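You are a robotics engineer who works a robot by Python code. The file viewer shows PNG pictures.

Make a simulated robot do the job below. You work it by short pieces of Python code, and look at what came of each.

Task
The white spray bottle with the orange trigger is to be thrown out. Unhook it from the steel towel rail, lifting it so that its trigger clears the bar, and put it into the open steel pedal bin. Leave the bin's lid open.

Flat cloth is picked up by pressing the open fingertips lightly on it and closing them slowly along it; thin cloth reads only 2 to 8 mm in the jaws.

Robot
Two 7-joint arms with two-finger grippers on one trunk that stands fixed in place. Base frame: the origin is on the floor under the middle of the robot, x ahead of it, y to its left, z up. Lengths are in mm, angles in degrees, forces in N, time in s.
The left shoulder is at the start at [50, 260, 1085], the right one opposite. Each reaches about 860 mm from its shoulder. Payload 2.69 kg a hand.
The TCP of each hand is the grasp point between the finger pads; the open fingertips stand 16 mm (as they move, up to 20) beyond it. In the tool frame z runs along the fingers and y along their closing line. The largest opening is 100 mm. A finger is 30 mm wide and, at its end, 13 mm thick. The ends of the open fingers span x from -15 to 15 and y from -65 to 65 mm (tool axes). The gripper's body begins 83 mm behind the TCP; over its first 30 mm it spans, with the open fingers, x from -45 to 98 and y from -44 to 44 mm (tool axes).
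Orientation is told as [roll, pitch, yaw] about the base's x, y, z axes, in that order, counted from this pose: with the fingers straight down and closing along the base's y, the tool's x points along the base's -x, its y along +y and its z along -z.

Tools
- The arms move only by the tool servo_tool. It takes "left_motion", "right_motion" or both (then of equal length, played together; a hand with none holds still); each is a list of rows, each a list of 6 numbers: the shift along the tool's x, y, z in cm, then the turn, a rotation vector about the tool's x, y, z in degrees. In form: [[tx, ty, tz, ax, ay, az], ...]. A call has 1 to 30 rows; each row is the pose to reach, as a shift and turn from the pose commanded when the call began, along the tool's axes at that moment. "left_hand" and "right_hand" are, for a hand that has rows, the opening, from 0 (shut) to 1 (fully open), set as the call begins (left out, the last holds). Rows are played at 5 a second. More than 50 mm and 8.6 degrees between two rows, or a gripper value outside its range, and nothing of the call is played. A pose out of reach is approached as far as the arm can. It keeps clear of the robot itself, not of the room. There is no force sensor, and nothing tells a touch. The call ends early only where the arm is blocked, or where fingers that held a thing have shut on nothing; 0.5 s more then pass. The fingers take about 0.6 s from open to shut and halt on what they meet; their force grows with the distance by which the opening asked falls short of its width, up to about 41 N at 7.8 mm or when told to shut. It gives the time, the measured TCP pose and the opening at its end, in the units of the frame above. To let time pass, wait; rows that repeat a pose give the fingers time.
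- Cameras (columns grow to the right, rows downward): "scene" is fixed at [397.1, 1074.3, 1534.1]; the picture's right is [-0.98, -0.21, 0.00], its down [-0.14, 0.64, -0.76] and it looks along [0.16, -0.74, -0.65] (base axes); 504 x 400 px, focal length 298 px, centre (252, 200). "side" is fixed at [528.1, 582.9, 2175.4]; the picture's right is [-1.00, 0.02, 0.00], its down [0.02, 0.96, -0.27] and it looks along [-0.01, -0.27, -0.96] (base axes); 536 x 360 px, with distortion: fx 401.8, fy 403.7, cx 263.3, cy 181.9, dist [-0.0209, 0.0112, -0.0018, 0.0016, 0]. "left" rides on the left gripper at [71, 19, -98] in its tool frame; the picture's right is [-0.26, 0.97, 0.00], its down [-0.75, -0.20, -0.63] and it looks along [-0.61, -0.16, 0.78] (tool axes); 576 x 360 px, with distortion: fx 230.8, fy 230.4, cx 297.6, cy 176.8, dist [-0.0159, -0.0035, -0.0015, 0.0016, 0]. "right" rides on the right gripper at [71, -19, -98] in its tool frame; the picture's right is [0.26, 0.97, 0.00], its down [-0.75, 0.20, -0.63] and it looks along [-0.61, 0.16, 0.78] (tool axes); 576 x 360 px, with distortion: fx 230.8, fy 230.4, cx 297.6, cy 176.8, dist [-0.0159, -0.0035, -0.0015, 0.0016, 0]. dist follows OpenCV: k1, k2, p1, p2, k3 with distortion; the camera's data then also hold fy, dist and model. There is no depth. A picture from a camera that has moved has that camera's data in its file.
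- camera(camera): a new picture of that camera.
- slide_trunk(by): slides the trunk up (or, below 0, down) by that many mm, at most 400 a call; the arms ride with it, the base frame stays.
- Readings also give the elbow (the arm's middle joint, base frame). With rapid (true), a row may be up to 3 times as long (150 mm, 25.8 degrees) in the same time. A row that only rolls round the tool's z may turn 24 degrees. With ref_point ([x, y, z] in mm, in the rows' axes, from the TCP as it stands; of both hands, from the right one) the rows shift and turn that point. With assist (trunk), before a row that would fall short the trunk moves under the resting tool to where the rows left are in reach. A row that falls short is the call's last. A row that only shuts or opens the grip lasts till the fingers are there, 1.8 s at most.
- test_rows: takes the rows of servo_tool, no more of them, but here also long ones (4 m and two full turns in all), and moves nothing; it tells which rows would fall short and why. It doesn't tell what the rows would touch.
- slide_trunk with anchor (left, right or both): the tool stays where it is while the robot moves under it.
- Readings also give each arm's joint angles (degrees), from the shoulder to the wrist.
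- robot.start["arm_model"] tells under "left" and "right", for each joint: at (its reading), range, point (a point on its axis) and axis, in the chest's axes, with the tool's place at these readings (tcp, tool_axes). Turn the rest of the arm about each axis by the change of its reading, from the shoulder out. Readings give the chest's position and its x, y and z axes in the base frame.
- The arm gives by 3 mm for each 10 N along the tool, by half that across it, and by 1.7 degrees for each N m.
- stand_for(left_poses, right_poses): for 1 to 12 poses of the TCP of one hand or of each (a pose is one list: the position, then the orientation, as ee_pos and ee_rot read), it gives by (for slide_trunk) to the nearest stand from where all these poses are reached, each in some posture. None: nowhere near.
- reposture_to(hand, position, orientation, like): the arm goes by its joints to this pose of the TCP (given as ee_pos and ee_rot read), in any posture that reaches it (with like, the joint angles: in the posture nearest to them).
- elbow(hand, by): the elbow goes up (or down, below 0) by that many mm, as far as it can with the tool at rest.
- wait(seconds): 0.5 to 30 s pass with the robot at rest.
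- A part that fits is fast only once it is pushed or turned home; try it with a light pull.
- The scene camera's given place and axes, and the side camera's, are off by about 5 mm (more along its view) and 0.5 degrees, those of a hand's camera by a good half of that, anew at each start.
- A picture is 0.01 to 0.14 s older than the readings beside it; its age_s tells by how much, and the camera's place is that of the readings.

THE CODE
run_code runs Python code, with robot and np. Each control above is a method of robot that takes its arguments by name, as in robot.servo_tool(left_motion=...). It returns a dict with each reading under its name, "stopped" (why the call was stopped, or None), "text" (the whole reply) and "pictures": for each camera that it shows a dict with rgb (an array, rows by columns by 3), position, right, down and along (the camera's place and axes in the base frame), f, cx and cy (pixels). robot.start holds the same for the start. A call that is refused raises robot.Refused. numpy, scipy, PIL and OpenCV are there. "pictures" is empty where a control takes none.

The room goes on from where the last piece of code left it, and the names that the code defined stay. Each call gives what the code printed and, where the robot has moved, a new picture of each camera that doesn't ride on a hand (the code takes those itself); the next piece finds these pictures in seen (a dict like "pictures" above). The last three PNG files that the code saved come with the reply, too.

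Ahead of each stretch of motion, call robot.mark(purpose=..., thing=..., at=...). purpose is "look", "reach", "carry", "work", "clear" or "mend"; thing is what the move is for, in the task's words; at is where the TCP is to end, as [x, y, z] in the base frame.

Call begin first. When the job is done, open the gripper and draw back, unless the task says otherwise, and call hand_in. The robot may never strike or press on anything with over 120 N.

Request:
begin()

```text
The code runs in /workdir/runs/start0.
time_s: 0.0
left_ee_pos: [309.5, 321.2, 1215.3]
left_ee_rot: [0.0, 0.0, 0.1]
left_opening: 100.0
left_joint angles: [-2.0, 129.7, 42.4, 105.0, -38.4, 108.1, -139.6]
left_elbow: [72.4, 504.0, 1308.4]
right_ee_pos: [307.7, -15.1, 1266.5]
right_ee_rot: [0.2, 0.0, 0.0]
right_opening: 99.9
right_joint angles: [135.1, 9.9, -74.4, 79.8, -45.6, 115.2, -93.2]
right_elbow: [279.3, -297.0, 1322.1]
trunk travel left (down, up): [-143.0, 180.0]
chest position: [0.1, -0.3, 1085.2]
chest axes: [[1.0, 0.0, 0.0], [0.0, 1.0, 0.0], [0.0, 0.0, 1.0]]
at 0 s; pictures: scene, side
```

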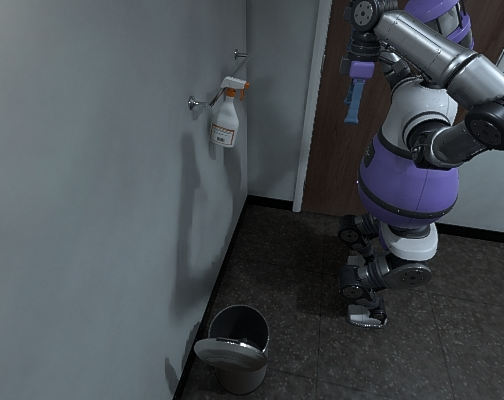

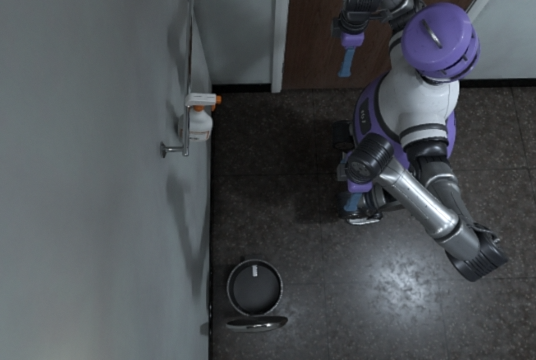

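```python
from PIL import Image
import cv2
print(robot.start.keys())
print(robot.start['arm_model'])
P={}
for c in ['scene','side','left','right']:
    r=robot.camera(camera=c)
    P[c]=r['pictures'][c]
    print(c,{k:v for k,v in P[c].items() if k!='rgb'})
def crop(p,box,s,name):
    im=Image.fromarray(p['rgb']).crop(box)
    im=im.resize((im.width*s,im.height*s),Image.BICUBIC); im.save(name); return im
crop(P['scene'],(170,35,280,165),8,'a.png')
crop(P['side'],(140,60,250,180),8,'b.png')
Image.fromarray(np.vstack([P['left']['rgb'],P['right']['rgb']])).resize((1152,1440),Image.BICUBIC).save('c.png')
```

```text
dict_keys(['stopped', 'text', 'time_s', 'left_ee_pos', 'left_ee_rot', 'left_opening', 'left_joint angles', 'left_elbow', 'right_ee_pos', 'right_ee_rot', 'right_opening', 'right_joint angles', 'right_elbow', 'trunk travel left (down, up)', 'chest position', 'chest axes', 'pictures', 'arm_model'])
{'left': {'at': [-1.99, 129.72, 42.43, 104.98, -38.45, 108.11, -139.61], 'range': [[-66.0, 170.0], [-23.0, 147.0], [-147.0, 147.0], [2.0, 144.0], [-164.0, 164.0], [-115.0, 115.0], [-172.0, 172.0]], 'point': [[50.0, 191.4, 0.0], [50.0, 260.0, 0.0], [52.2, 336.1, 63.2], [72.4, 505.2, 220.6], [150.9, 454.8, 267.4], [308.5, 320.9, 335.1], [308.6, 320.9, 280.1]], 'axis': [[0.0, -1.0, 0.0], [0.9994, 0.0, -0.0347], [-0.0222, -0.7691, -0.6387], [0.6546, 0.4717, -0.5908], [-0.7243, 0.6153, -0.3112], [0.6474, 0.7621, 0.0002], [-0.0003, 0.0, 1.0]], 'slides': [False, False, False, False, False, False, False], 'tcp': [308.6, 320.9, 130.1], 'tool_axes': [[-1.0, -0.0008, -0.0003], [-0.0008, 1.0, 0.0], [0.0003, 0.0, -1.0]]}, 'right': {'at': [135.15, 9.94, -74.36, 79.85, -45.62, 115.16, -93.16], 'range': [[-66.0, 170.0], [-23.0, 147.0], [-147.0, 147.0], [2.0, 144.0], [-164.0, 164.0], [-115.0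, 115.0], [-172.0, 172.0]], 'point': [[50.0, -191.4, 0.0], [50.0, -260.0, 0.0], [118.8, -277.1, 69.1], [277.8, -298.0, 236.6], [296.8, -212.3, 292.9], [307.6, -15.7, 385.7], [307.7, -15.7, 330.7]], 'axis': [[0.0, -1.0, 0.0], [0.7089, 0.0, -0.7053], [0.6947, -0.1727, 0.6983], [-0.7155, -0.2655, 0.6462], [0.0498, 0.9032, 0.4263], [-0.9985, 0.0553, -0.0005], [0.0006, 0.0011, -1.0]], 'slides': [False, False, False, False, False, False, False], 'tcp': [307.8, -15.5, 180.7], 'tool_axes': [[-1.0, 0.0001, -0.0006], [0.0001, 1.0, 0.0011], [0.0006, 0.0011, -1.0]]}}
scene {'position': array([ 397.1, 1074.3, 1534.1]), 'right': array([-0.9769, -0.2137,  0.    ]), 'down': array([-0.1397,  0.6389, -0.7565]), 'along': array([ 0.1616, -0.739 , -0.654 ]), 'f': 297.6, 'cx': 252.0, 'cy': 200.0, 'age_s': 0.041}
side {'position': array([ 528.1,  582.9, 2175.4]), 'right': array([-0.9998,  0.0199,  0.    ]), 'down': array([ 0.0191,  0.9614, -0.2745]), 'along': array([-0.0055, -0.2744, -0.9616]), 'f': 401.8, 'cx': 263.3, 'cy': 181.9, 'fy': 403.7, 'dist': array([-0.0209,  0.0112, -0.0018,  0.0016,  0.    ]), 'model': 'radial', 'age_s': 0.026}
left {'position': array([ 238.3,  338.6, 1315.4]), 'right': array([ 0.2556,  0.9668, -0.0011]), 'down': array([ 0.7504, -0.1977,  0.6308]), 'along': array([ 0.6096, -0.162 , -0.7759]), 'f': 230.8, 'cx': 297.6, 'cy': 176.8, 'fy': 230.4, 'dist': array([-0.0159, -0.0035, -0.0015,  0.0016,  0.    ]), 'model': 'radial', 'age_s': 0.038}
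right {'position': array([ 237.7,  -34.8, 1362.6]), 'right': array([-0.2589,  0.9659,  0.001 ]), 'down': array([0.75  , 0.2003, 0.6304]), 'along': array([ 0.6087,  0.164 , -0.7763]), 'f': 230.8, 'cx': 297.6, 'cy': 176.8, 'fy': 230.4, 'dist': array([-0.0159, -0.0035, -0.0015,  0.0016,  0.    ]), 'model': 'radial', 'age_s': 0.024}
at 0 s; pictures: a.png, b.png, c.png
```

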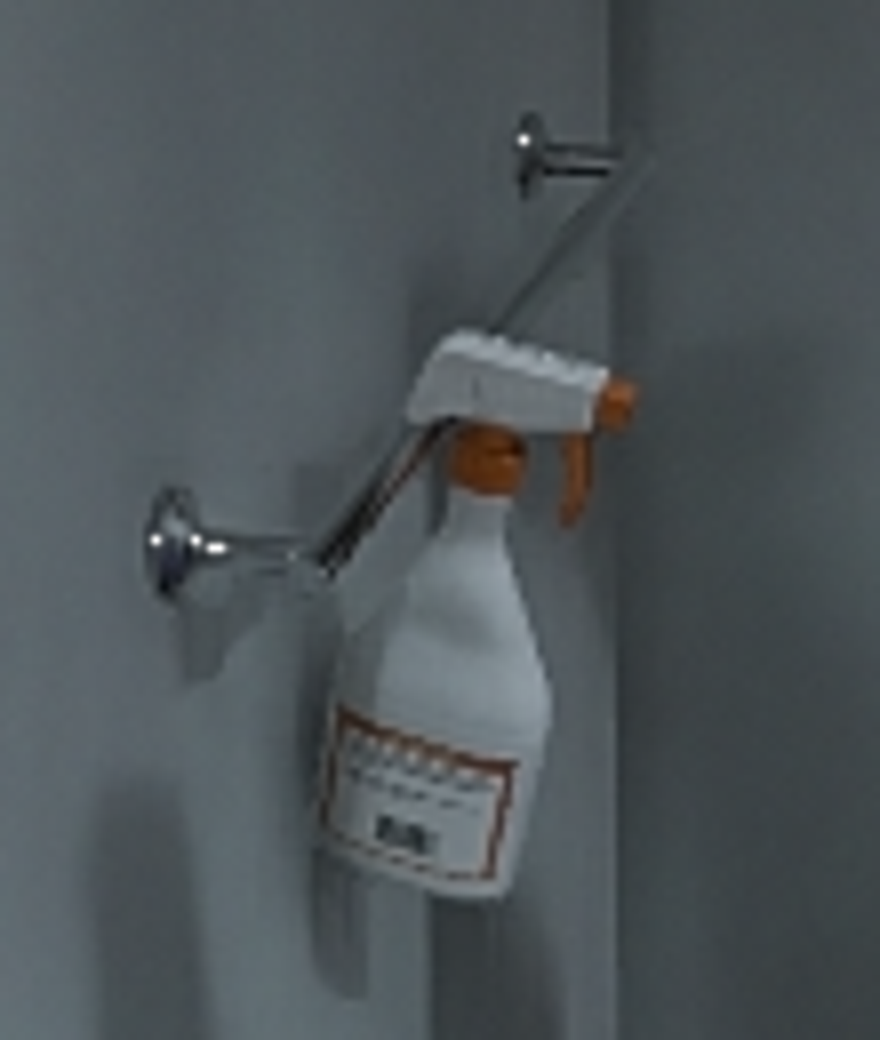

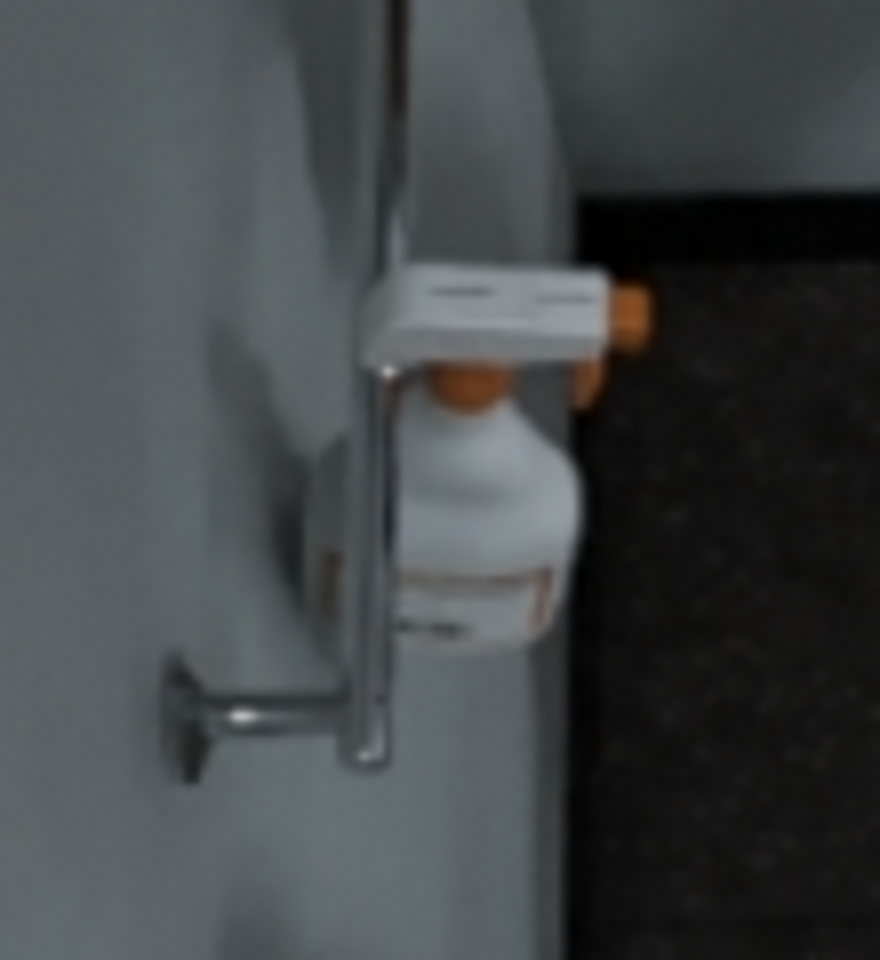

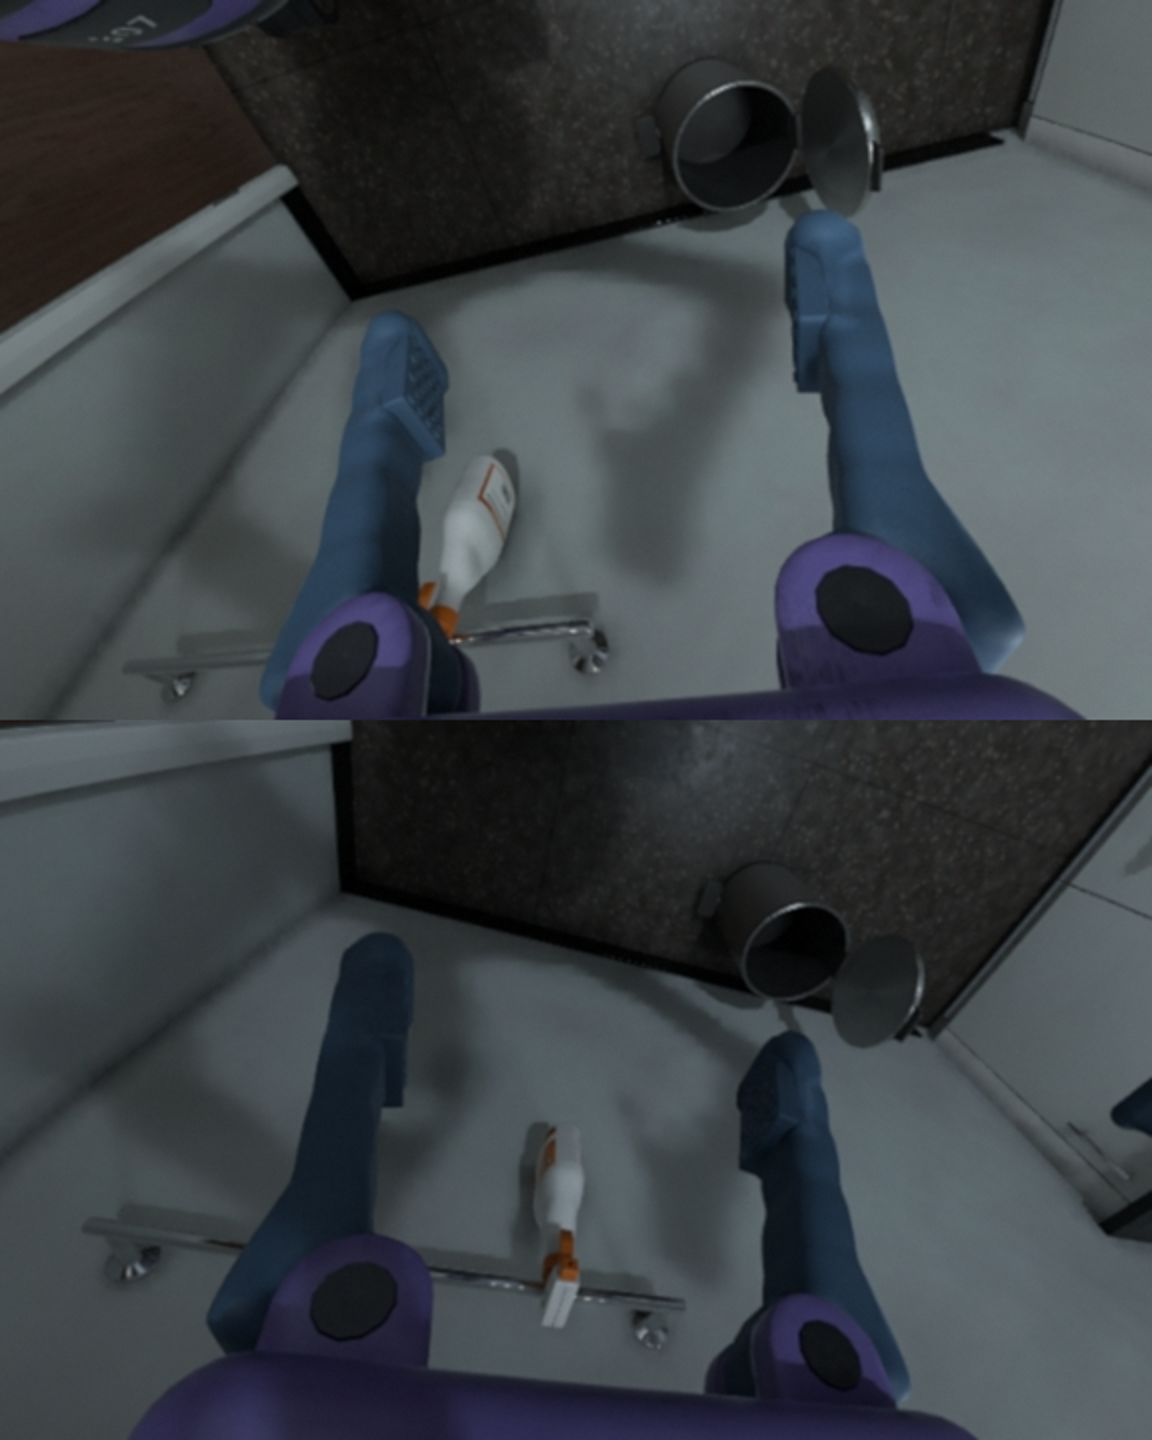

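```python
def ray(p,u,v):
    fx=p['f']; fy=p.get('fy',fx)
    K=np.array([[fx,0,p['cx']],[0,fy,p['cy']],[0,0,1.]])
    d=np.array(p.get('dist',np.zeros(5)),float)
    x,y=cv2.undistortPoints(np.array([[[u,v]]],float),K,d)[0,0]
    r=x*np.array(p['right'])+y*np.array(p['down'])+np.array(p['along'])
    return np.array(p['position'],float),r/np.linalg.norm(r)
def proj(p,X):
    X=np.atleast_2d(X).astype(float)-p['position']
    c=np.stack([X@p['right'],X@p['down'],X@p['along']],1)
    fx=p['f']; fy=p.get('fy',fx)
    K=np.array([[fx,0,p['cx']],[0,fy,p['cy']],[0,0,1.]])
    d=np.array(p.get('dist',np.zeros(5)),float)
    return cv2.projectPoints(c,np.zeros(3),np.zeros(3),K,d)[0][:,0]
def tri(obs):
    A=np.zeros((3,3));b=np.zeros(3)
    for p,u,v in obs:
        o,r=ray(p,u,v); M=np.eye(3)-np.outer(r,r); A+=M;b+=M@o
    X=np.linalg.solve(A,b)
    return X.round(1),[ (proj(p,X)[0]-[u,v]).round(1) for p,u,v in obs]
def onplane(p,u,v,ax,val):
    o,r=ray(p,u,v); return o+r*(val-o[ax])/r[ax]
def cropg(p,box,s,name=None,g=0.7,step=10):
    from PIL import ImageDraw
    a=(255*(p['rgb']/255.)**g).astype(np.uint8)
    im=Image.fromarray(a).crop(box)
    im=im.resize((im.width*s,im.height*s),Image.BICUBIC)
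    d=ImageDraw.Draw(im)
    for u in range(-(-box[0]//step)*step,box[2],step):
        x=(u-box[0]+.5)*s; d.line([(x,0),(x,8)],fill='yellow'); d.text((x+2,8),str(u),fill='yellow')
    for v in range(-(-box[1]//step)*step,box[3],step):
        y=(v-box[1]+.5)*s; d.line([(0,y),(8,y)],fill='yellow'); d.text((10,y-5),str(v),fill='yellow')
    if name: im.save(name)
    return im
def side_by(ims,name):
    W=sum(i.width for i in ims);H=max(i.height for i in ims)
    o=Image.new('RGB',(W,H));x=0
    for i in ims:o.paste(i,(x,0));x+=i.width
    o.save(name)
side_by([cropg(P['left'],(195,215,315,345),6),cropg(P['right'],(250,190,360,320),6)],'a.png')
side_by([cropg(P['scene'],(180,290,290,400),7),cropg(P['side'],(205,245,305,345),7)],'b.png')
side_by([cropg(P['left'],(310,15,450,120),6),cropg(P['right'],(340,60,470,175),6)],'c.png')
```

```text
at 0 s; pictures: a.png, b.png, c.png
```

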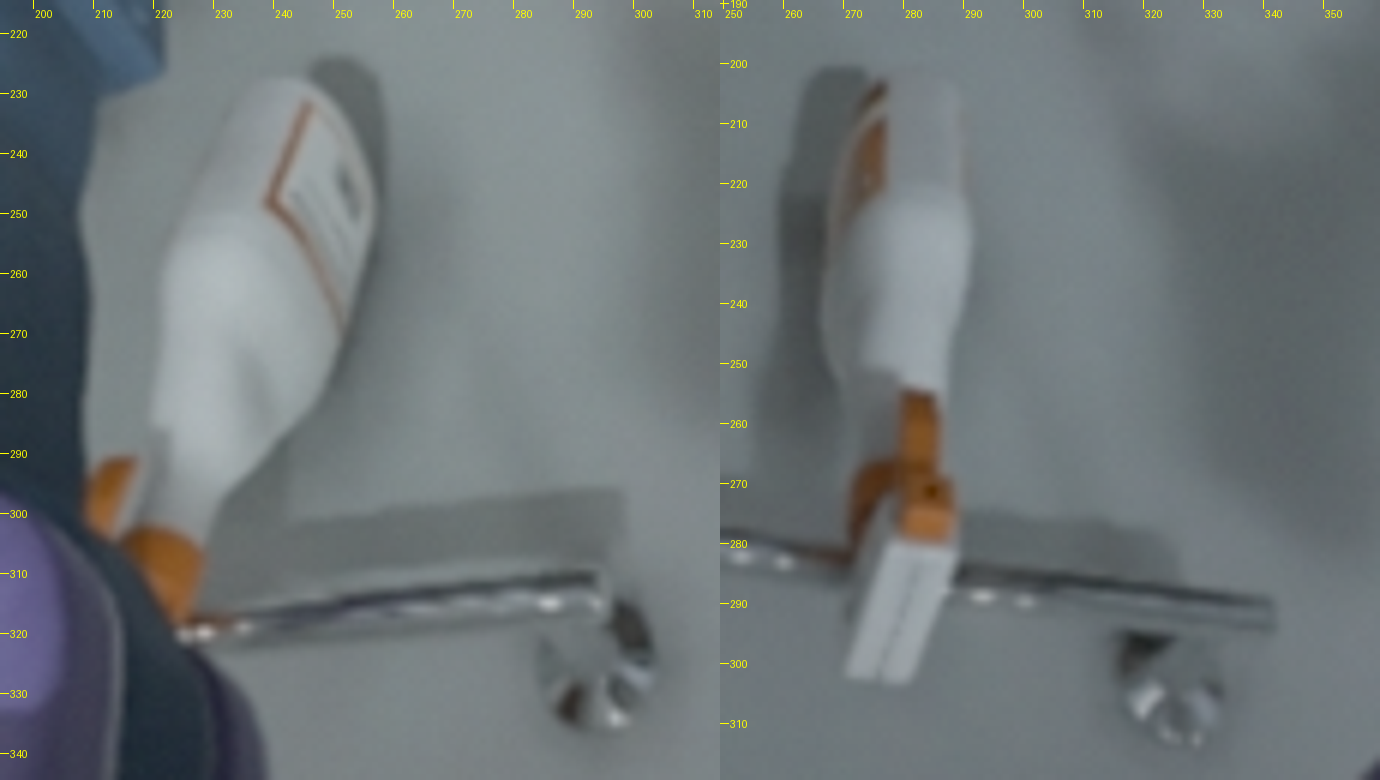

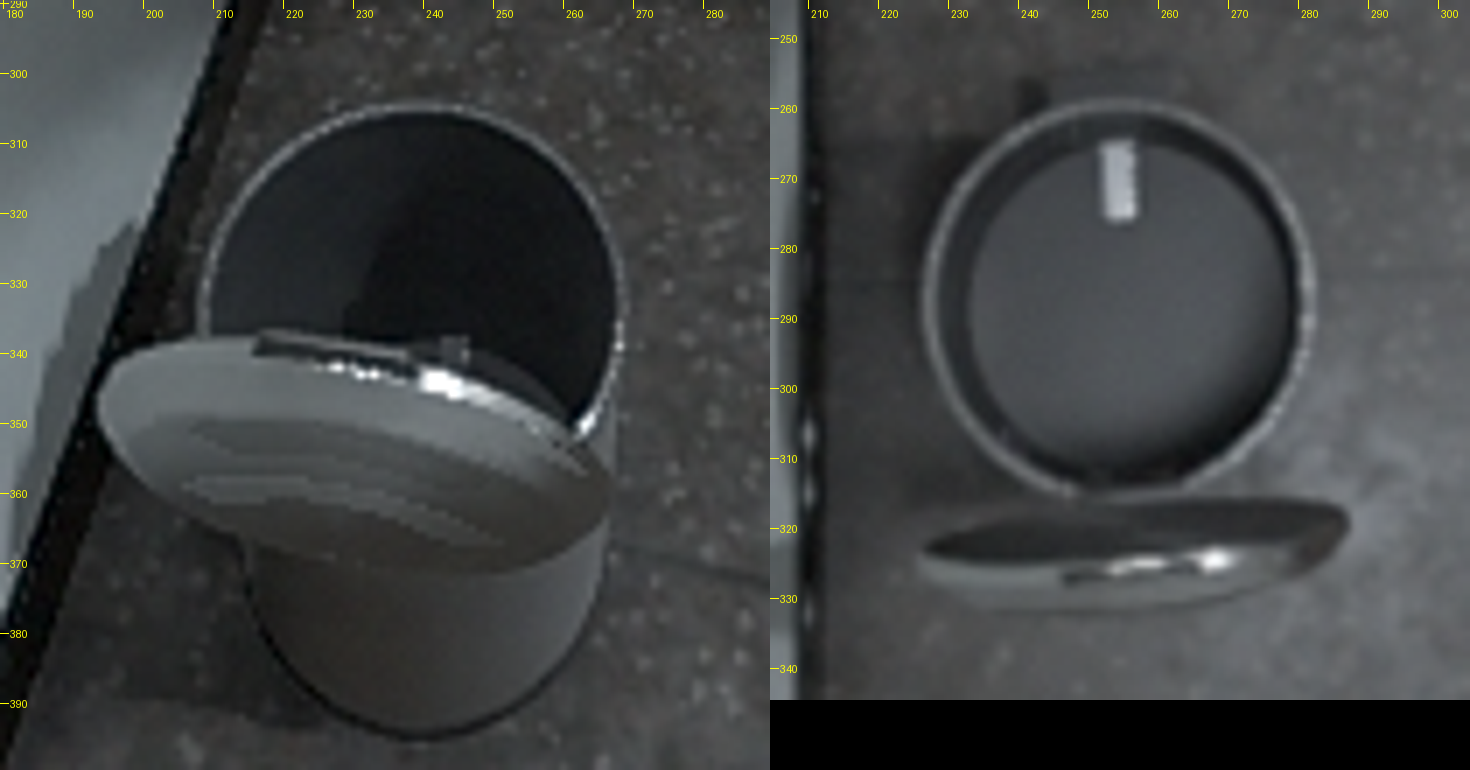

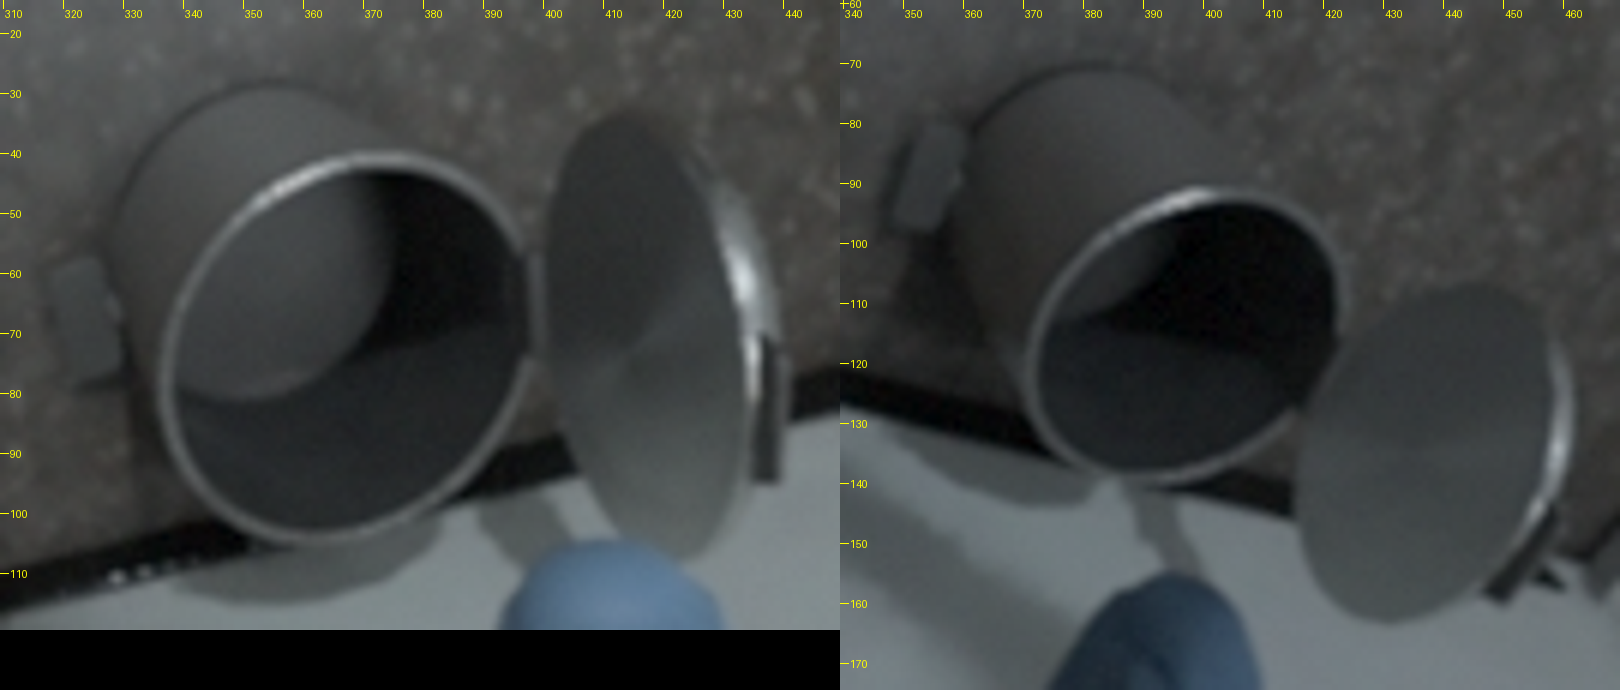

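```python
sc,sd,L,R=P['scene'],P['side'],P['left'],P['right']
def S(x,y): return (sc,170+x/8-.5,35+y/8-.5)
def D(x,y): return (sd,140+x/8-.5,60+y/8-.5)
print('nozzle tip',tri([S(634,405),D(652,317),(R,284.7,271.3)]))
print('trigger tip',tri([S(568,526),D(582,406),(R,282.3,254.5),(L,214.5,291)]))
print('collar',tri([S(488,458),D(470,375),(L,221,309)]))
print('head back top',tri([S(452,338),D(408,292),(R,276,303)]))
print('rail end',tri([S(315,572),D(365,760),(R,341.5,292),(L,295,313.5)]))
print('flange',tri([S(168,543),D(182,718),(R,324.5,304),(L,293.5,325.5)]))
print('far flange',tri([S(526,155),(R,66,273),(L,89,343)]))
print('label top front',tri([S(512,768),D(548,573),(L,239.5,248)]))
print('label bot front',tri([S(494,878),D(537,630),(L,246,231.3)]))
print('label top rear',tri([S(342,712),D(333,556),(L,252,270)]))
print('label bot rear',tri([S(323,835),D(325,614)]))
from scipy.optimize import least_squares
rim={'scene':[(208.5,335),(213,320),(224,308),(239,304.5),(254,309),(264,319),(268,334),(264,349)],
'side':[(227,287),(234.5,267.5),(254,259.3),(274,267.5),(281.5,287),(274,307),(235,307)],
'left':[(337,79),(343,58),(357,44),(373,41),(389,47),(395,83),(381,98),(362,104),(344,97)],
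'right':[(371.5,121),(378,104),(395,93),(408,92),(421,100),(423,112),(408,134),(392,139),(377,134)]}
def res(q):
    o=[]
    for c,pts in rim.items():
        for u,v in pts:
            X=onplane(P[c],u,v,2,q[2]); o.append(np.hypot(X[0]-q[0],X[1]-q[1])-q[3])
    return o
s=least_squares(res,[560,550,300,120]);print(s.x,np.round(s.fun,0))
print('lid top',tri([(sc,227,340),(sd,256,326),(L,437,83),(R,453,152)]))
print('white',tri([(sc,244.5,338),(sd,254,264.5)]), onplane(sd,254,264.5,2,10),onplane(sd,254,276,2,10))
print('wall floor',onplane(sd,212,280,2,0),onplane(sd,212,100,2,0))
```

```text
nozzle tip (array([ 634.1,   45.3, 1149.5]), [array([-0. ,  1.6]), array([ 1. , -0.3]), array([-1. ,  3.2])])
trigger tip (array([ 665.5,   47.2, 1094. ]), [array([-0.2,  1.3]), array([ 1. , -1.7]), array([0.2, 2.2]), array([ 1. , -0.7])])
collar (array([ 702.1,   49.9, 1122.4]), [array([-0.4,  1.6]), array([ 1.1, -1.2]), array([0.4, 2.4])])
head back top (array([ 716. ,   47. , 1173.2]), [array([-0.2,  1.6]), array([ 1.1, -0.1]), array([-1.1,  3.2])])
rail end (array([ 732.9,  200.4, 1128.3]), [array([-0.4,  2.1]), array([ 1.5, -0.4]), array([-0.4,  3.5]), array([-0.7, -0.2])])
flange (array([ 799.9,  182.2, 1128.2]), [array([0.5, 1.7]), array([ 0.5, -0.8]), array([-0.7,  2.4]), array([ 0.9, -0.1])])
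far flange (array([ 794.1, -383.8, 1134.5]), [array([0.6, 0.9]), array([-2.7,  2.5]), array([ 1.4, -0.5])])
label top front (array([692.3,  67.2, 980.8]), [array([-0.4,  0.9]), array([ 1. , -0.8]), array([0.4, 1.2])])
label bot front (array([704.8,  67.3, 919.2]), [array([-0.5,  0.7]), array([ 1. , -0.5]), array([0., 1.])])
label top rear (array([775.9,  67.6, 998.9]), [array([-0.2,  1.5]), array([ 0.8, -0.3]), array([-0.5,  2.2])])
label bot rear (array([792.8,  66.5, 935.7]), [array([-0.3,  0. ]), array([ 0.4, -0.1])])
[567.46571639 538.73324414 341.49263826 120.45374497] [ 3.  3.  7.  3. -1. -3. -4. -3.  0.  1. -2.  0.  0.  2.  0. -0.  2.  6.
  1. -0.  3. -1. -3. -1. -3.  0. -0. -1.  0. -2. -1. -3. -5.]
lid top (array([558. , 686.8, 599.4]), [array([1. , 0.8]), array([-0.1, -0. ]), array([-0.7,  1. ]), array([0.2, 0.3])])
white (array([576.2, 419.9,  32.1]), [array([ 0.5, -0. ]), array([-0.4,  0.2])]) [574.18819393 417.50196607  10.        ] [575.04957676 476.894425    10.        ]
wall floor [797.32210871 492.92928392   0.        ] [ 812.60136381 -550.6809604     0.        ]
at 0 s; pictures: none, as the robot has not moved
```

```python
from scipy.spatial.transform import Rotation as Ro, Slerp
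R0=np.diag([-1.,1,-1])
def rot(e): return Ro.from_euler('xyz',e,degrees=True).as_matrix()@R0
def eul(M): return Ro.from_matrix(M@R0).as_euler('xyz',degrees=True)
cmd=[np.array(robot.start['left_ee_pos'],float),rot(robot.start['left_ee_rot'])]
def rows_for(poses,c=None):
    c=c or cmd
    return [[*(c[1].T@(p-c[0])/10).tolist(),*Ro.from_matrix(c[1].T@M).as_rotvec(degrees=True).tolist()] for p,M in poses]
G=np.array([700,47,1155.]);RG=rot([0,-43,0])
pre=G-90*RG[:,2]
print(pre)
path=[(pre,RG),(G,RG),(G+[-5,0,30],RG),(G+[-90,0,35],RG),(np.array([560,250,1080.]),rot([0,-30,15])),(np.array([550,520,760.]),rot([0,-30,28])),(np.array([545,525,450.]),rot([0,-30,28]))]
print(robot.test_rows(left_motion=rows_for(path))['text'])
for xy in [(567,539),(550,528),(540,522),(530,518)]:
  for pit in [-30,-38]:
    for z in [340,320,300,280]:
        r=robot.stand_for(left_poses=[[*xy,z,0,pit,28]])
        print(xy,pit,z,r['text'][:150].replace('\n',' | '))
```

```text
[ 638.62014759   47.         1220.82183315]
left hand would fall short: row 1, 2, 3, 4, 5, 7 (row 1: joint 2 at its end (1 is at the shoulder); short by 189.0 mm and 18.0 degrees; another posture of the arm reaches the last pose; with assist the robot looks for a place from which the rows are in reach)
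(567, 539) -30 340 by: None
(567, 539) -30 320 by: None
(567, 539) -30 300 by: None
(567, 539) -30 280 by: None
(567, 539) -38 340 by: None
(567, 539) -38 320 by: None
(567, 539) -38 300 by: None
(567, 539) -38 280 by: None
(550, 528) -30 340 by: None
(550, 528) -30 320 by: None
(550, 528) -30 300 by: None
(550, 528) -30 280 by: None
(550, 528) -38 340 by: None
(550, 528) -38 320 by: None
(550, 528) -38 300 by: None
(550, 528) -38 280 by: None
(540, 522) -30 340 by: None
(540, 522) -30 320 by: None
(540, 522) -30 300 by: None
(540, 522) -30 280 by: None
(540, 522) -38 340 by: None
(540, 522) -38 320 by: None
(540, 522) -38 300 by: None
(540, 522) -38 280 by: None
(530, 518) -30 340 by: None
(530, 518) -30 320 by: None
(530, 518) -30 300 by: None
(530, 518) -30 280 by: None
(530, 518) -38 340 by: None
(530, 518) -38 320 by: None
(530, 518) -38 300 by: None
(530, 518) -38 280 by: None
at 0 s; pictures: scene, side
```

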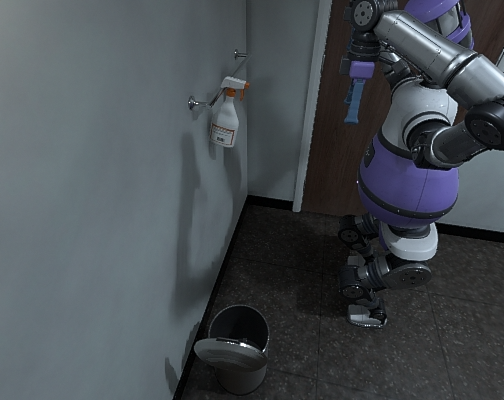

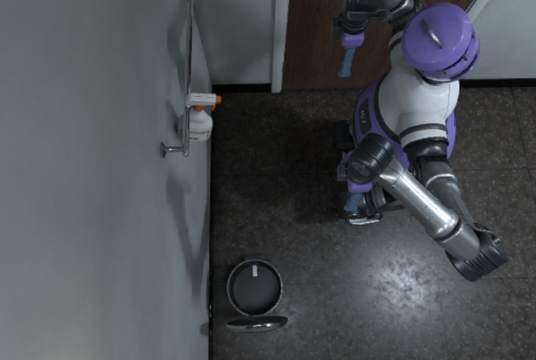

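```python
am=robot.start['arm_model']['left']
q_at=np.array(am['at']);pts=np.array(am['point']);axs=np.array(am['axis']);axs/=np.linalg.norm(axs,axis=1)[:,None];rng=np.array(am['range'])
def fk(q,zc=1085.2,full=False):
    Rm=np.eye(3);t=np.zeros(3);J=[]
    for i in range(7):
        J.append(Rm@pts[i]+t+[0,0,zc])
        Ri=Ro.from_rotvec(axs[i]*np.radians(q[i]-q_at[i])).as_matrix()
        t=t+Rm@(pts[i]-Ri@pts[i]);Rm=Rm@Ri
    p=Rm@np.array(am['tcp'])+t+[0,0,zc];M=Rm@np.array(am['tool_axes']).T
    return (p,M,np.array(J)) if full else (p,M)
print(np.linalg.norm(pts[3]-pts[1]),np.linalg.norm(pts[5]-pts[3]))
for e in [2,10,15,20,30,40]:
    q=q_at.copy();q[3]=e;J=fk(q,full=True)[2];print(e,np.linalg.norm(J[5]-J[1]))
def ik(p,M,q0,zc=1085.2,w=0.02):
    def f(q):
        a,B=fk(q,zc);return np.r_[a-p,5*Ro.from_matrix(B@M.T).as_rotvec(degrees=True),w*(q-q0)]
    s=least_squares(f,np.clip(q0,rng[:,0]+3.1,rng[:,1]-3.1),bounds=(rng[:,0]+3,rng[:,1]-3))
    return s.x,np.linalg.norm(s.fun[:6])
rs=np.random.default_rng(0)
sol=[]
for k in range(40):
    q0=rs.uniform(rng[:,0],rng[:,1]) if k else q_at
    q,e=ik(pre,RG,q0)
    if e<1: sol.append(q)
sol.sort(key=lambda q:np.linalg.norm(q-q_at))
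for q in sol: print(q.round(0),fk(q,full=True)[2][3].round(0))
for xy in [(567,539),(540,522)]:
  for pit in [-20,-30,-45]:
    for z in range(340,520,15):
        r=robot.stand_for(left_poses=[[*xy,z,0,pit,28]])
        if r.get('by') is not None: print(xy,pit,z,r['text'][:150].replace('\n',' | '));break
```

```text
330.58911052846247 320.655500498588
2 650.614944984914
10 651.0274164315512
15 649.6744207449925
20 647.0850235418429
30 638.2191008198622
40 624.4971733319692
[  99.   -1.  -44.   64. -144.  107. -139.] [ 374.  241. 1148.]
[ 112.    8.  -71.   64. -115.   94. -128.] [ 353.  286. 1215.]
[ 126.    9.  -96.   64.  -94.   81. -125.] [ 318.  294. 1275.]
[ 127.    9.  -97.   64.  -92.   80. -125.] [ 316.  294. 1279.]
[ 128.    9. -100.   64.  -90.   78. -125.] [ 311.  293. 1285.]
[ 132.    8. -108.   64.  -83.   74. -125.] [ 298.  287. 1302.]
[  92.  -11.  -24.   64.   12. -112.   29.] [ 372.  189. 1113.]
[  93.   -8.  -29.   64.   18. -111.   32.] [ 374.  203. 1120.]
[ 102.    3.  -52.   64.   45. -103.   45.] [ 370.  259. 1168.]
[ 106.    5.  -60.   64.   54. -100.   48.] [ 364.  273. 1188.]
[109.   7. -66.  64.  60. -97.  50.] [ 358.  281. 1203.]
[118.   9. -82.  64.  75. -88.  54.] [ 338.  294. 1243.]
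[126.   9. -97.  64.  87. -80.  55.] [ 317.  294. 1277.]
[ 130.    9. -104.   64.   94.  -76.   55.] [ 304.  290. 1295.]
[ 147.   -2. -139.   64.  131.  -57.   46.] [ 240.  235. 1355.]
(567, 539) -20 460 by: -100.0
(567, 539) -30 430 by: -100.0
(567, 539) -45 415 by: -100.0
(540, 522) -20 415 by: -100.0
(540, 522) -30 400 by: -100.0
(540, 522) -45 385 by: -100.0
at 0 s; pictures: scene, side
```

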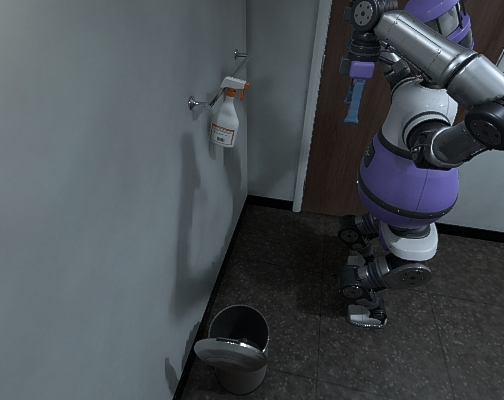

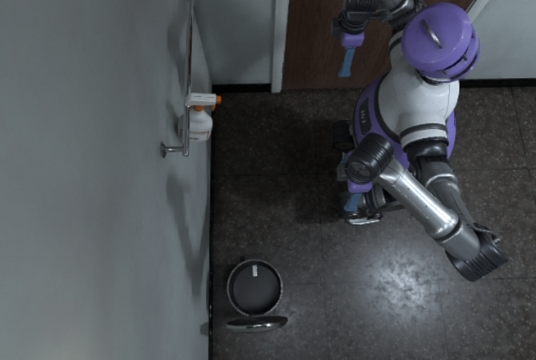

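```python
def jpath(q1,q0=q_at,n=10):
    for t in np.linspace(0,1,n+1):
        q=q0+(q1-q0)*t;p,M,J=fk(q,full=True);print(round(t,1),p.round(0),eul(M).round(0),'elb',J[3].round(0),'wr',J[5].round(0))
for like in ([112,8,-71,64,-115,94,-128],[132,8,-108,64,-83,74,-125]):
    q,e=ik(pre,RG,np.array(like,float));print(q.round(0));jpath(q)
for mid in [(450,330,1150),(500,300,1200),(450,400,1150),(400,320,1100),(550,350,1200),(500,250,1120)]:
    path=[(np.array(mid,float),rot([0,-22,0])),(pre,RG),(G,RG)]
    print(mid,robot.test_rows(left_motion=rows_for(path))['text'])
```

```text
[ 112.    8.  -71.   64. -115.   94. -128.]
0.0 [ 309.  321. 1215.] [-0. -0.  0.] elb [  72.  505. 1306.] wr [ 308.  321. 1420.]
0.1 [ 323.  403. 1218.] [-11.  -7.  13.] elb [  40.  548. 1248.] wr [ 288.  436. 1417.]
0.2 [ 341.  471. 1193.] [-23.  -9.  24.] elb [  34.  576. 1180.] wr [ 281.  531. 1380.]
0.3 [ 375.  510. 1150.] [-32.  -7.  31.] elb [  55.  589. 1114.] wr [ 299.  592. 1322.]
0.4 [ 426.  511. 1106.] [-39.  -4.  33.] elb [ 101.  586. 1061.] wr [ 346.  611. 1265.]
0.5 [ 490.  474. 1074.] [-41.  -2.  32.] elb [ 163.  566. 1030.] wr [ 414.  585. 1229.]
0.6 [ 554.  405. 1066.] [-40.  -3.  28.] elb [ 230.  531. 1026.] wr [ 484.  517. 1222.]
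0.7 [ 604.  316. 1081.] [-36.  -8.  23.] elb [ 292.  482. 1050.] wr [ 537.  417. 1246.]
0.8 [ 636.  220. 1116.] [-28. -16.  17.] elb [ 337.  423. 1095.] wr [ 558.  297. 1290.]
0.9 [ 646.  129. 1163.] [-16. -28.  10.] elb [ 358.  357. 1154.] wr [ 544.  169. 1336.]
1.0 [ 639.   47. 1221.] [ -0. -43.   0.] elb [ 353.  286. 1215.] wr [ 499.   47. 1371.]
[ 132.    8. -108.   64.  -83.   74. -125.]
0.0 [ 309.  321. 1215.] [-0. -0.  0.] elb [  72.  505. 1306.] wr [ 308.  321. 1420.]
0.1 [ 322.  399. 1214.] [-15.  -6.  14.] elb [  35.  548. 1246.] wr [ 290.  444. 1411.]
0.2 [ 344.  457. 1186.] [-29.  -5.  25.] elb [  29.  577. 1177.] wr [ 287.  542. 1364.]
0.3 [ 385.  480. 1144.] [-41.  -2.  29.] elb [  55.  590. 1111.] wr [ 315.  596. 1299.]
0.4 [ 443.  461. 1106.] [-49.   2.  29.] elb [ 107.  585. 1065.] wr [ 374.  598. 1242.]
0.5 [ 506.  401. 1086.] [-51.   4.  25.] elb [ 174.  564. 1046.] wr [ 447.  550. 1214.]
0.6 [ 560.  315. 1087.] [-49.   3.  20.] elb [ 242.  528. 1060.] wr [ 512.  463. 1220.]
0.7 [ 595.  221. 1102.] [-43.  -3.  16.] elb [ 297.  479. 1103.] wr [ 551.  353. 1252.]
0.8 [ 615.  139. 1126.] [-32. -12.  12.] elb [ 328.  420. 1166.] wr [ 557.  237. 1296.]
0.9 [ 629.   80. 1161.] [-18. -26.   8.] elb [ 328.  355. 1237.] wr [ 536.  132. 1336.]
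1.0 [ 639.   47. 1221.] [  0. -43.   0.] elb [ 298.  287. 1302.] wr [ 499.   47. 1371.]
(450, 330, 1150) left hand would fall short: row 2, 3 (row 2: joint 2 at its end (1 is at the shoulder); short by 149.0 mm and 9.0 degrees; another posture of the arm reaches the last pose; with assist the robot looks for a place from which the rows are in reach)
(500, 300, 1200) left hand would fall short: row 2, 3 (row 2: joint 2 at its end (1 is at the shoulder); short by 158.0 mm and 12.0 degrees; another posture of the arm reaches the last pose; with assist the robot looks for a place from which the rows are in reach)
(450, 400, 1150) left hand would fall short: row 2, 3 (row 2: joint 2 at its end (1 is at the shoulder); short by 147.0 mm and 8.0 degrees; another posture of the arm reaches the last pose; with assist the robot looks for a place from which the rows are in reach)
(400, 320, 1100) left hand would fall short: row 2, 3 (row 2: joint 2 at its end (1 is at the shoulder); short by 149.0 mm and 8.0 degrees; another posture of the arm reaches the last pose; with assist the robot looks for a place from which the rows are in reach)
(550, 350, 1200) left hand would fall short: row 2, 3 (row 2: joint 2 at its end (1 is at the shoulder); short by 171.0 mm and 11.0 degrees; another posture of the arm reaches the last pose; with assist the robot looks for a place from which the rows are in reach)
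(500, 250, 1120) left hand would fall short: row 2, 3 (row 2: joint 2 at its end (1 is at the shoulder); short by 155.0 mm and 13.0 degrees; another posture of the arm reaches the last pose; with assist the robot looks for a place from which the rows are in reach)
at 0 s; pictures: scene, side
```

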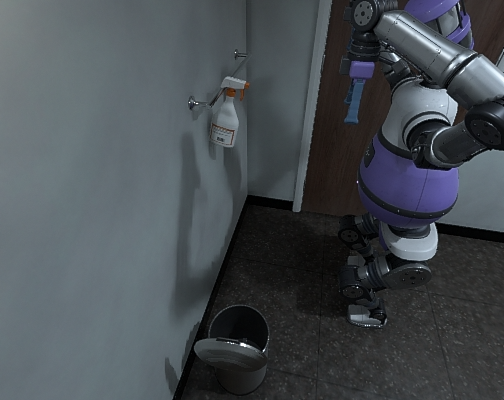

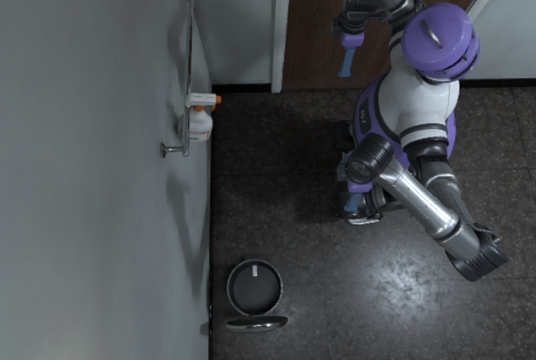

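```python
import time,itertools
t0=time.time()
E=np.array([50,590,1085.]);cands=[]
for az in [-50,-35,-20,0]:
  for el in [15,30,45]:
    for rr in [290,320]:
      w=E+rr*np.array([np.cos(np.radians(el))*np.cos(np.radians(az)),np.cos(np.radians(el))*np.sin(np.radians(az)),np.sin(np.radians(el))])
      for e in ([0,-35,0],[-30,-30,0]):
        M=rot(e);m=w+205*M[:,2]
        cands.append((np.linalg.norm(m-cmd[0])+np.linalg.norm(m-pre),m,e))
cands.sort(key=lambda c:c[0])
for Lp,m,e in cands:
    r=robot.test_rows(left_motion=rows_for([(m,rot(e)),(pre,RG),(G,RG)]))
    print(round(Lp),m.round(0),e,r['text'][:110])
    if time.time()-t0>100:break
```

```text
512 [ 284.  314. 1158.] [-30, -30, 0] every row is in reach
517 [ 324.  358. 1158.] [-30, -30, 0] left hand would fall short: row 2, 3 (row 2: joint 2 at its end (1 is at the shoulder); short by 120.0 mm and 
548 [ 317.  275. 1091.] [-30, -30, 0] every row is in reach
549 [ 366.  329. 1091.] [-30, -30, 0] left hand would fall short: row 2, 3 (row 2: joint 2 at its end (1 is at the shoulder); short by 116.0 mm and 
561 [ 271.  330. 1136.] [-30, -30, 0] every row is in reach
564 [ 307.  370. 1136.] [-30, -30, 0] every row is in reach
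581 [ 351.  410. 1158.] [-30, -30, 0] left hand would fall short: row 2, 3 (row 2: joint 2 at its end (1 is at the shoulder); short by 118.0 mm and 
586 [ 300.  295. 1076.] [-30, -30, 0] every row is in reach
587 [ 344.  343. 1076.] [-30, -30, 0] every row is in reach
609 [ 399.  393. 1091.] [-30, -30, 0] every row is in reach
615 [ 331.  417. 1136.] [-30, -30, 0] left hand would fall short: row 2, 3 (row 2: joint 2 at its end (1 is at the shoulder); short by 118.0 mm and 
618 [ 346.  378. 1077.] [0, -35, 0] left hand would fall short: row 2, 3 (row 2: joint 2 at its end (1 is at the shoulder); short by 138.0 mm and 
618 [ 313.  417. 1143.] [0, -35, 0] left hand would fall short: row 2, 3 (row 2: joint 2 at its end (1 is at the shoulder); short by 140.0 mm and 
633 [ 337.  251. 1014.] [-30, -30, 0] left hand would fall short: row 1 (row 1: joint 4 at its end (1 is at the shoulder); short by 11.0 mm and 2.0 
634 [ 392.  310. 1014.] [-30, -30, 0] every row is in reach
638 [ 375.  402. 1076.] [-30, -30, 0] every row is in reach
661 [ 319.  273. 1006.] [-30, -30, 0] left hand would fall short: row 1 (row 1: joint 4 at its end (1 is at the shoulder); short by 23.0 mm and 4.0 
661 [ 368.  327. 1006.] [-30, -30, 0] every row is in reach
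666 [ 329.  398. 1062.] [0, -35, 0] left hand would fall short: row 2, 3 (row 2: joint 2 at its end (1 is at the shoulder); short by 137.0 mm and 
669 [ 299.  433. 1122.] [0, -35, 0] left hand would fall short: row 2, 3 (row 2: joint 2 at its end (1 is at the shoulder); short by 140.0 mm and 
671 [ 353.  460. 1143.] [0, -35, 0] left hand would fall short: row 2, 3 (row 2: joint 2 at its end (1 is at the shoulder); short by 138.0 mm and 
673 [ 395.  431. 1077.] [0, -35, 0] left hand would fall short: row 2, 3 (row 2: joint 2 at its end (1 is at the shoulder); short by 134.0 mm and 
688 [ 429.  382. 1014.] [-30, -30, 0] every row is in reach
691 [ 366.  353. 1000.] [0, -35, 0] left hand would fall short: row 1 (row 1: joint 4 at its end (1 is at the shoulder); short by 12.0 mm and 2.0 
707 [ 365.  488. 1158.] [-30, -30, 0] left hand would fall short: row 2, 3 (row 2: joint 2 at its end (1 is at the shoulder); short by 121.0 mm and 
709 [ 402.  392. 1006.] [-30, -30, 0] every row is in reach
711 [ 336.  472. 1122.] [0, -35, 0] left hand would fall short: row 2, 3 (row 2: joint 2 at its end (1 is at the shoulder); short by 138.0 mm and 
712 [ 373.  446. 1062.] [0, -35, 0] left hand would fall short: row 2, 3 (row 2: joint 2 at its end (1 is at the shoulder); short by 136.0 mm and 
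724 [ 344.  488. 1136.] [-30, -30, 0] every row is in reach
728 [348. 375. 992.] [0, -35, 0] left hand would fall short: row 1 (row 1: joint 4 at its end (1 is at the shoulder); short by 24.0 mm and 4.0 
739 [ 421.  413. 1000.] [0, -35, 0] left hand would fall short: row 2, 3 (row 2: joint 2 at its end (1 is at the shoulder); short by 138.0 mm and 
743 [ 416.  488. 1091.] [-30, -30, 0] every row is in reach
754 [ 380.  513. 1143.] [0, -35, 0] left hand would fall short: row 2, 3 (row 2: joint 2 at its end (1 is at the shoulder); short by 138.0 mm and 
757 [ 390.  488. 1076.] [-30, -30, 0] every row is in reach
768 [ 428.  495. 1077.] [0, -35, 0] left hand would fall short: row 2, 3 (row 2: joint 2 at its end (1 is at the shoulder); short by 136.0 mm and 
770 [397. 429. 992.] [0, -35, 0] every row is in reach
783 [ 360.  520. 1122.] [0, -35, 0] every row is in reach
794 [ 404.  504. 1062.] [0, -35, 0] every row is in reach
818 [ 448.  488. 1014.] [-30, -30, 0] left hand would fall short: row 1 (row 1: joint 7 at its end (1 is at the shoulder); short by 12.0 mm and 2.0 
826 [ 419.  488. 1006.] [-30, -30, 0] left hand would fall short: row 1 (row 1: joint 6, 7 at its end (1 is at the shoulder); short by 9.0 mm and 1.
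830 [ 458.  484. 1000.] [0, -35, 0] every row is in reach
851 [431. 494. 992.] [0, -35, 0] every row is in reach
891 [ 394.  590. 1143.] [0, -35, 0] left hand would fall short: row 1, 2, 3 (row 1: joint 7 at its end (1 is at the shoulder); short by 20.0 mm an
904 [ 373.  590. 1122.] [0, -35, 0] left hand would fall short: row 1, 2, 3 (row 1: joint 7 at its end (1 is at the shoulder); short by 23.0 mm an
925 [ 445.  590. 1077.] [0, -35, 0] left hand would fall short: row 1, 2, 3 (row 1: joint 7 at its end (1 is at the shoulder); short by 27.0 mm an
935 [ 419.  590. 1062.] [0, -35, 0] left hand would fall short: row 1, 2, 3 (row 1: joint 7 at its end (1 is at the shoulder); short by 30.0 mm an
991 [ 477.  590. 1000.] [0, -35, 0] left hand would fall short: row 1, 2, 3 (row 1: joint 7 at its end (1 is at the shoulder); short by 30.0 mm an
995 [448. 590. 992.] [0, -35, 0] left hand would fall short: row 1, 2, 3 (row 1: joint 7 at its end (1 is at the shoulder); short by 32.0 mm an
at 0 s; pictures: scene, side
```

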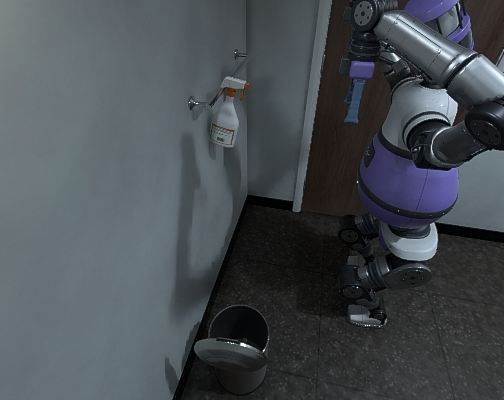

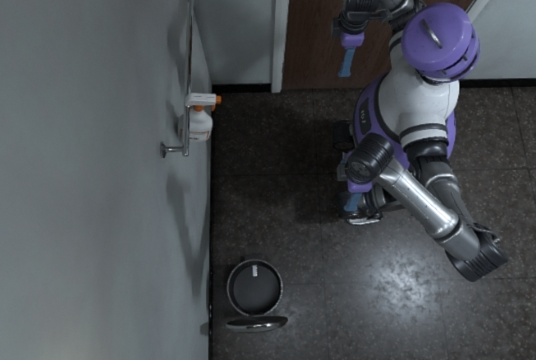

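```python
from scipy.interpolate import CubicSpline,PchipInterpolator
def smooth(way,c=None,mm=38,deg=6.5,ease=True,pchip=False):
    c=c or cmd
    Ps=np.array([c[0]]+[np.array(w[0],float) for w in way])
    Vs=np.array([np.zeros(3)]+[Ro.from_matrix(w[1]@c[1].T).as_rotvec(degrees=True) for w in way])
    Y=np.c_[Ps/mm,Vs/deg]
    s=np.r_[0,np.cumsum(np.linalg.norm(np.diff(Y,axis=0),axis=1))]
    f=PchipInterpolator(s,Y) if pchip else CubicSpline(s,Y,bc_type='natural')
    ss=np.linspace(0,s[-1],600);Z=f(ss);d=np.diff(Z,axis=0)
    l=np.r_[0,np.cumsum(np.maximum(np.linalg.norm(d[:,:3],axis=1),np.linalg.norm(d[:,3:],axis=1)))]
    n=int(np.ceil(l[-1]+(1.6 if ease else 0)))
    w=np.ones(n)
    if ease and n>=4: w[0]=.45;w[1]=.85;w[-1]=.35;w[-2]=.75
    t=np.cumsum(w)/w.sum()*l[-1]
    Z=f(np.interp(t,l,ss))
    return [(z[:3]*mm,Ro.from_rotvec(z[3:]*deg,degrees=True).as_matrix()@c[1]) for z in Z]
def go(poses,hand=None,**k):
    global cmd
    a=dict(left_motion=rows_for(poses),**k)
    if hand is not None:a['left_hand']=hand
    r=robot.servo_tool(**a)
    print(r['text'])
    if r['stopped'] or np.linalg.norm(np.array(r['left_ee_pos'])-poses[-1][0])>8:
        print('!! not reached');cmd=[np.array(r['left_ee_pos'],float),rot(r['left_ee_rot'])]
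    else: cmd=[poses[-1][0].copy(),poses[-1][1].copy()]
    return r
pre=G-95*RG[:,2]
rest=[(G,RG),(G+[-5,0,30],RG),(G+[-100,0,35],RG),(np.array([560,250,1080.]),rot([0,-30,15])),(np.array([550,520,760.]),rot([0,-30,28])),(np.array([545,525,520.]),rot([0,-30,28]))]
for m in [(300,300,1140),(305,290,1125),(315,290,1105),(320,310,1100),(330,300,1090)]:
  for e in ([-30,-30,0],[-22,-32,0]):
    ps=smooth([(m,rot(e)),((480,160,1195),rot([-12,-40,0])),(pre,RG)])
    print(m,e,len(ps),robot.test_rows(left_motion=rows_for(ps+rest))['text'])
```

```text
(300, 300, 1140) [-30, -30, 0] 20 every row is in reach
(300, 300, 1140) [-22, -32, 0] 19 left hand would fall short: row 15, 16, 17, 18, 19, 20, 21, 22, 23, 25 (row 15: joint 2 at its end (1 is at the shoulder); short by 10.0 mm and 1.0 degrees; another posture of the arm reaches the last pose; with assist the robot looks for a place from which the rows are in reach)
(305, 290, 1125) [-30, -30, 0] 20 every row is in reach
(305, 290, 1125) [-22, -32, 0] 19 left hand would fall short: row 15, 16, 17, 18, 19, 20, 21, 22, 23, 25 (row 15: joint 2 at its end (1 is at the shoulder); short by 11.0 mm and 1.0 degrees; another posture of the arm reaches the last pose; with assist the robot looks for a place from which the rows are in reach)
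(315, 290, 1105) [-30, -30, 0] 20 every row is in reach
(315, 290, 1105) [-22, -32, 0] 19 left hand would fall short: row 15, 16, 17, 18, 19, 20, 21, 22, 23, 25 (row 15: joint 2 at its end (1 is at the shoulder); short by 11.0 mm and 1.0 degrees; another posture of the arm reaches the last pose; with assist the robot looks for a place from which the rows are in reach)
(320, 310, 1100) [-30, -30, 0] 20 every row is in reach
(320, 310, 1100) [-22, -32, 0] 20 every row is in reach
(330, 300, 1090) [-30, -30, 0] 20 every row is in reach
(330, 300, 1090) [-22, -32, 0] 19 every row is in reach
at 0 s; pictures: scene, side
```

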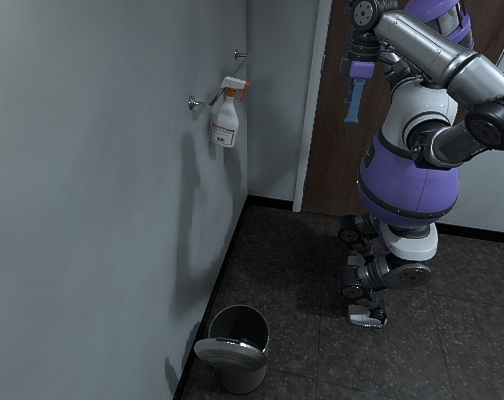

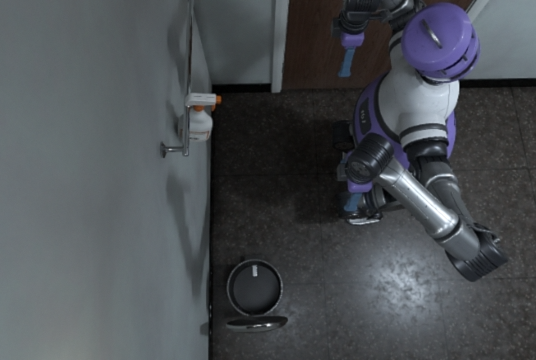

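```python
ps=smooth([((318,298,1105),rot([-30,-30,0])),((480,160,1200),rot([-12,-40,0])),(pre,RG)])
t=robot.test_rows(left_motion=rows_for(ps+rest))['text'];print(t)
for p,M in ps[-6:]:print(p.round(0),eul(M).round(0))
if t.startswith('every'):
    robot.mark(purpose='reach',thing='white spray bottle',at=G.tolist())
    r=go(ps,hand=0.7)
    L1=robot.camera(camera='left')['pictures']['left']
    cropg(L1,(0,0,576,360),2,'a.png',step=50)
```

```text
every row is in reach
[ 513.  135. 1212.] [ -9. -41.  -0.]
[ 542.  113. 1218.] [ -6. -41.  -0.]
[ 572.   92. 1222.] [ -4. -42.  -0.]
[ 602.   70. 1224.] [ -2. -42.  -0.]
[ 625.   54. 1224.] [ -1. -43.  -0.]
[ 635.   47. 1224.] [  0. -43.   0.]
time_s: 5.5
left_ee_pos: [632.7, 44.6, 1222.7]
left_ee_rot: [0.2, -43.1, -0.2]
left_opening: 70.0
left_joint angles: [112.9, 8.2, -71.9, 64.8, -114.5, 94.4, -127.7]
left_elbow: [351.5, 285.9, 1217.7]
right_ee_pos: [307.8, -15.1, 1266.4]
right_ee_rot: [0.2, 0.0, 0.0]
right_opening: 99.9
right_joint angles: [135.1, 9.9, -74.3, 79.9, -45.6, 115.2, -93.1]
right_elbow: [279.3, -297.0, 1322.1]
left joints allow a turn about the tool's z of: [40.0, -320.0]
trunk travel left (down, up): [-143.0, 180.0]
chest position: [0.2, -0.3, 1085.3]
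chest axes: [[1.0, 0.0, -0.0001], [0.0, 1.0, 0.0], [0.0001, 0.0, 1.0]]
at 5 s; pictures: scene, side, a.png
```

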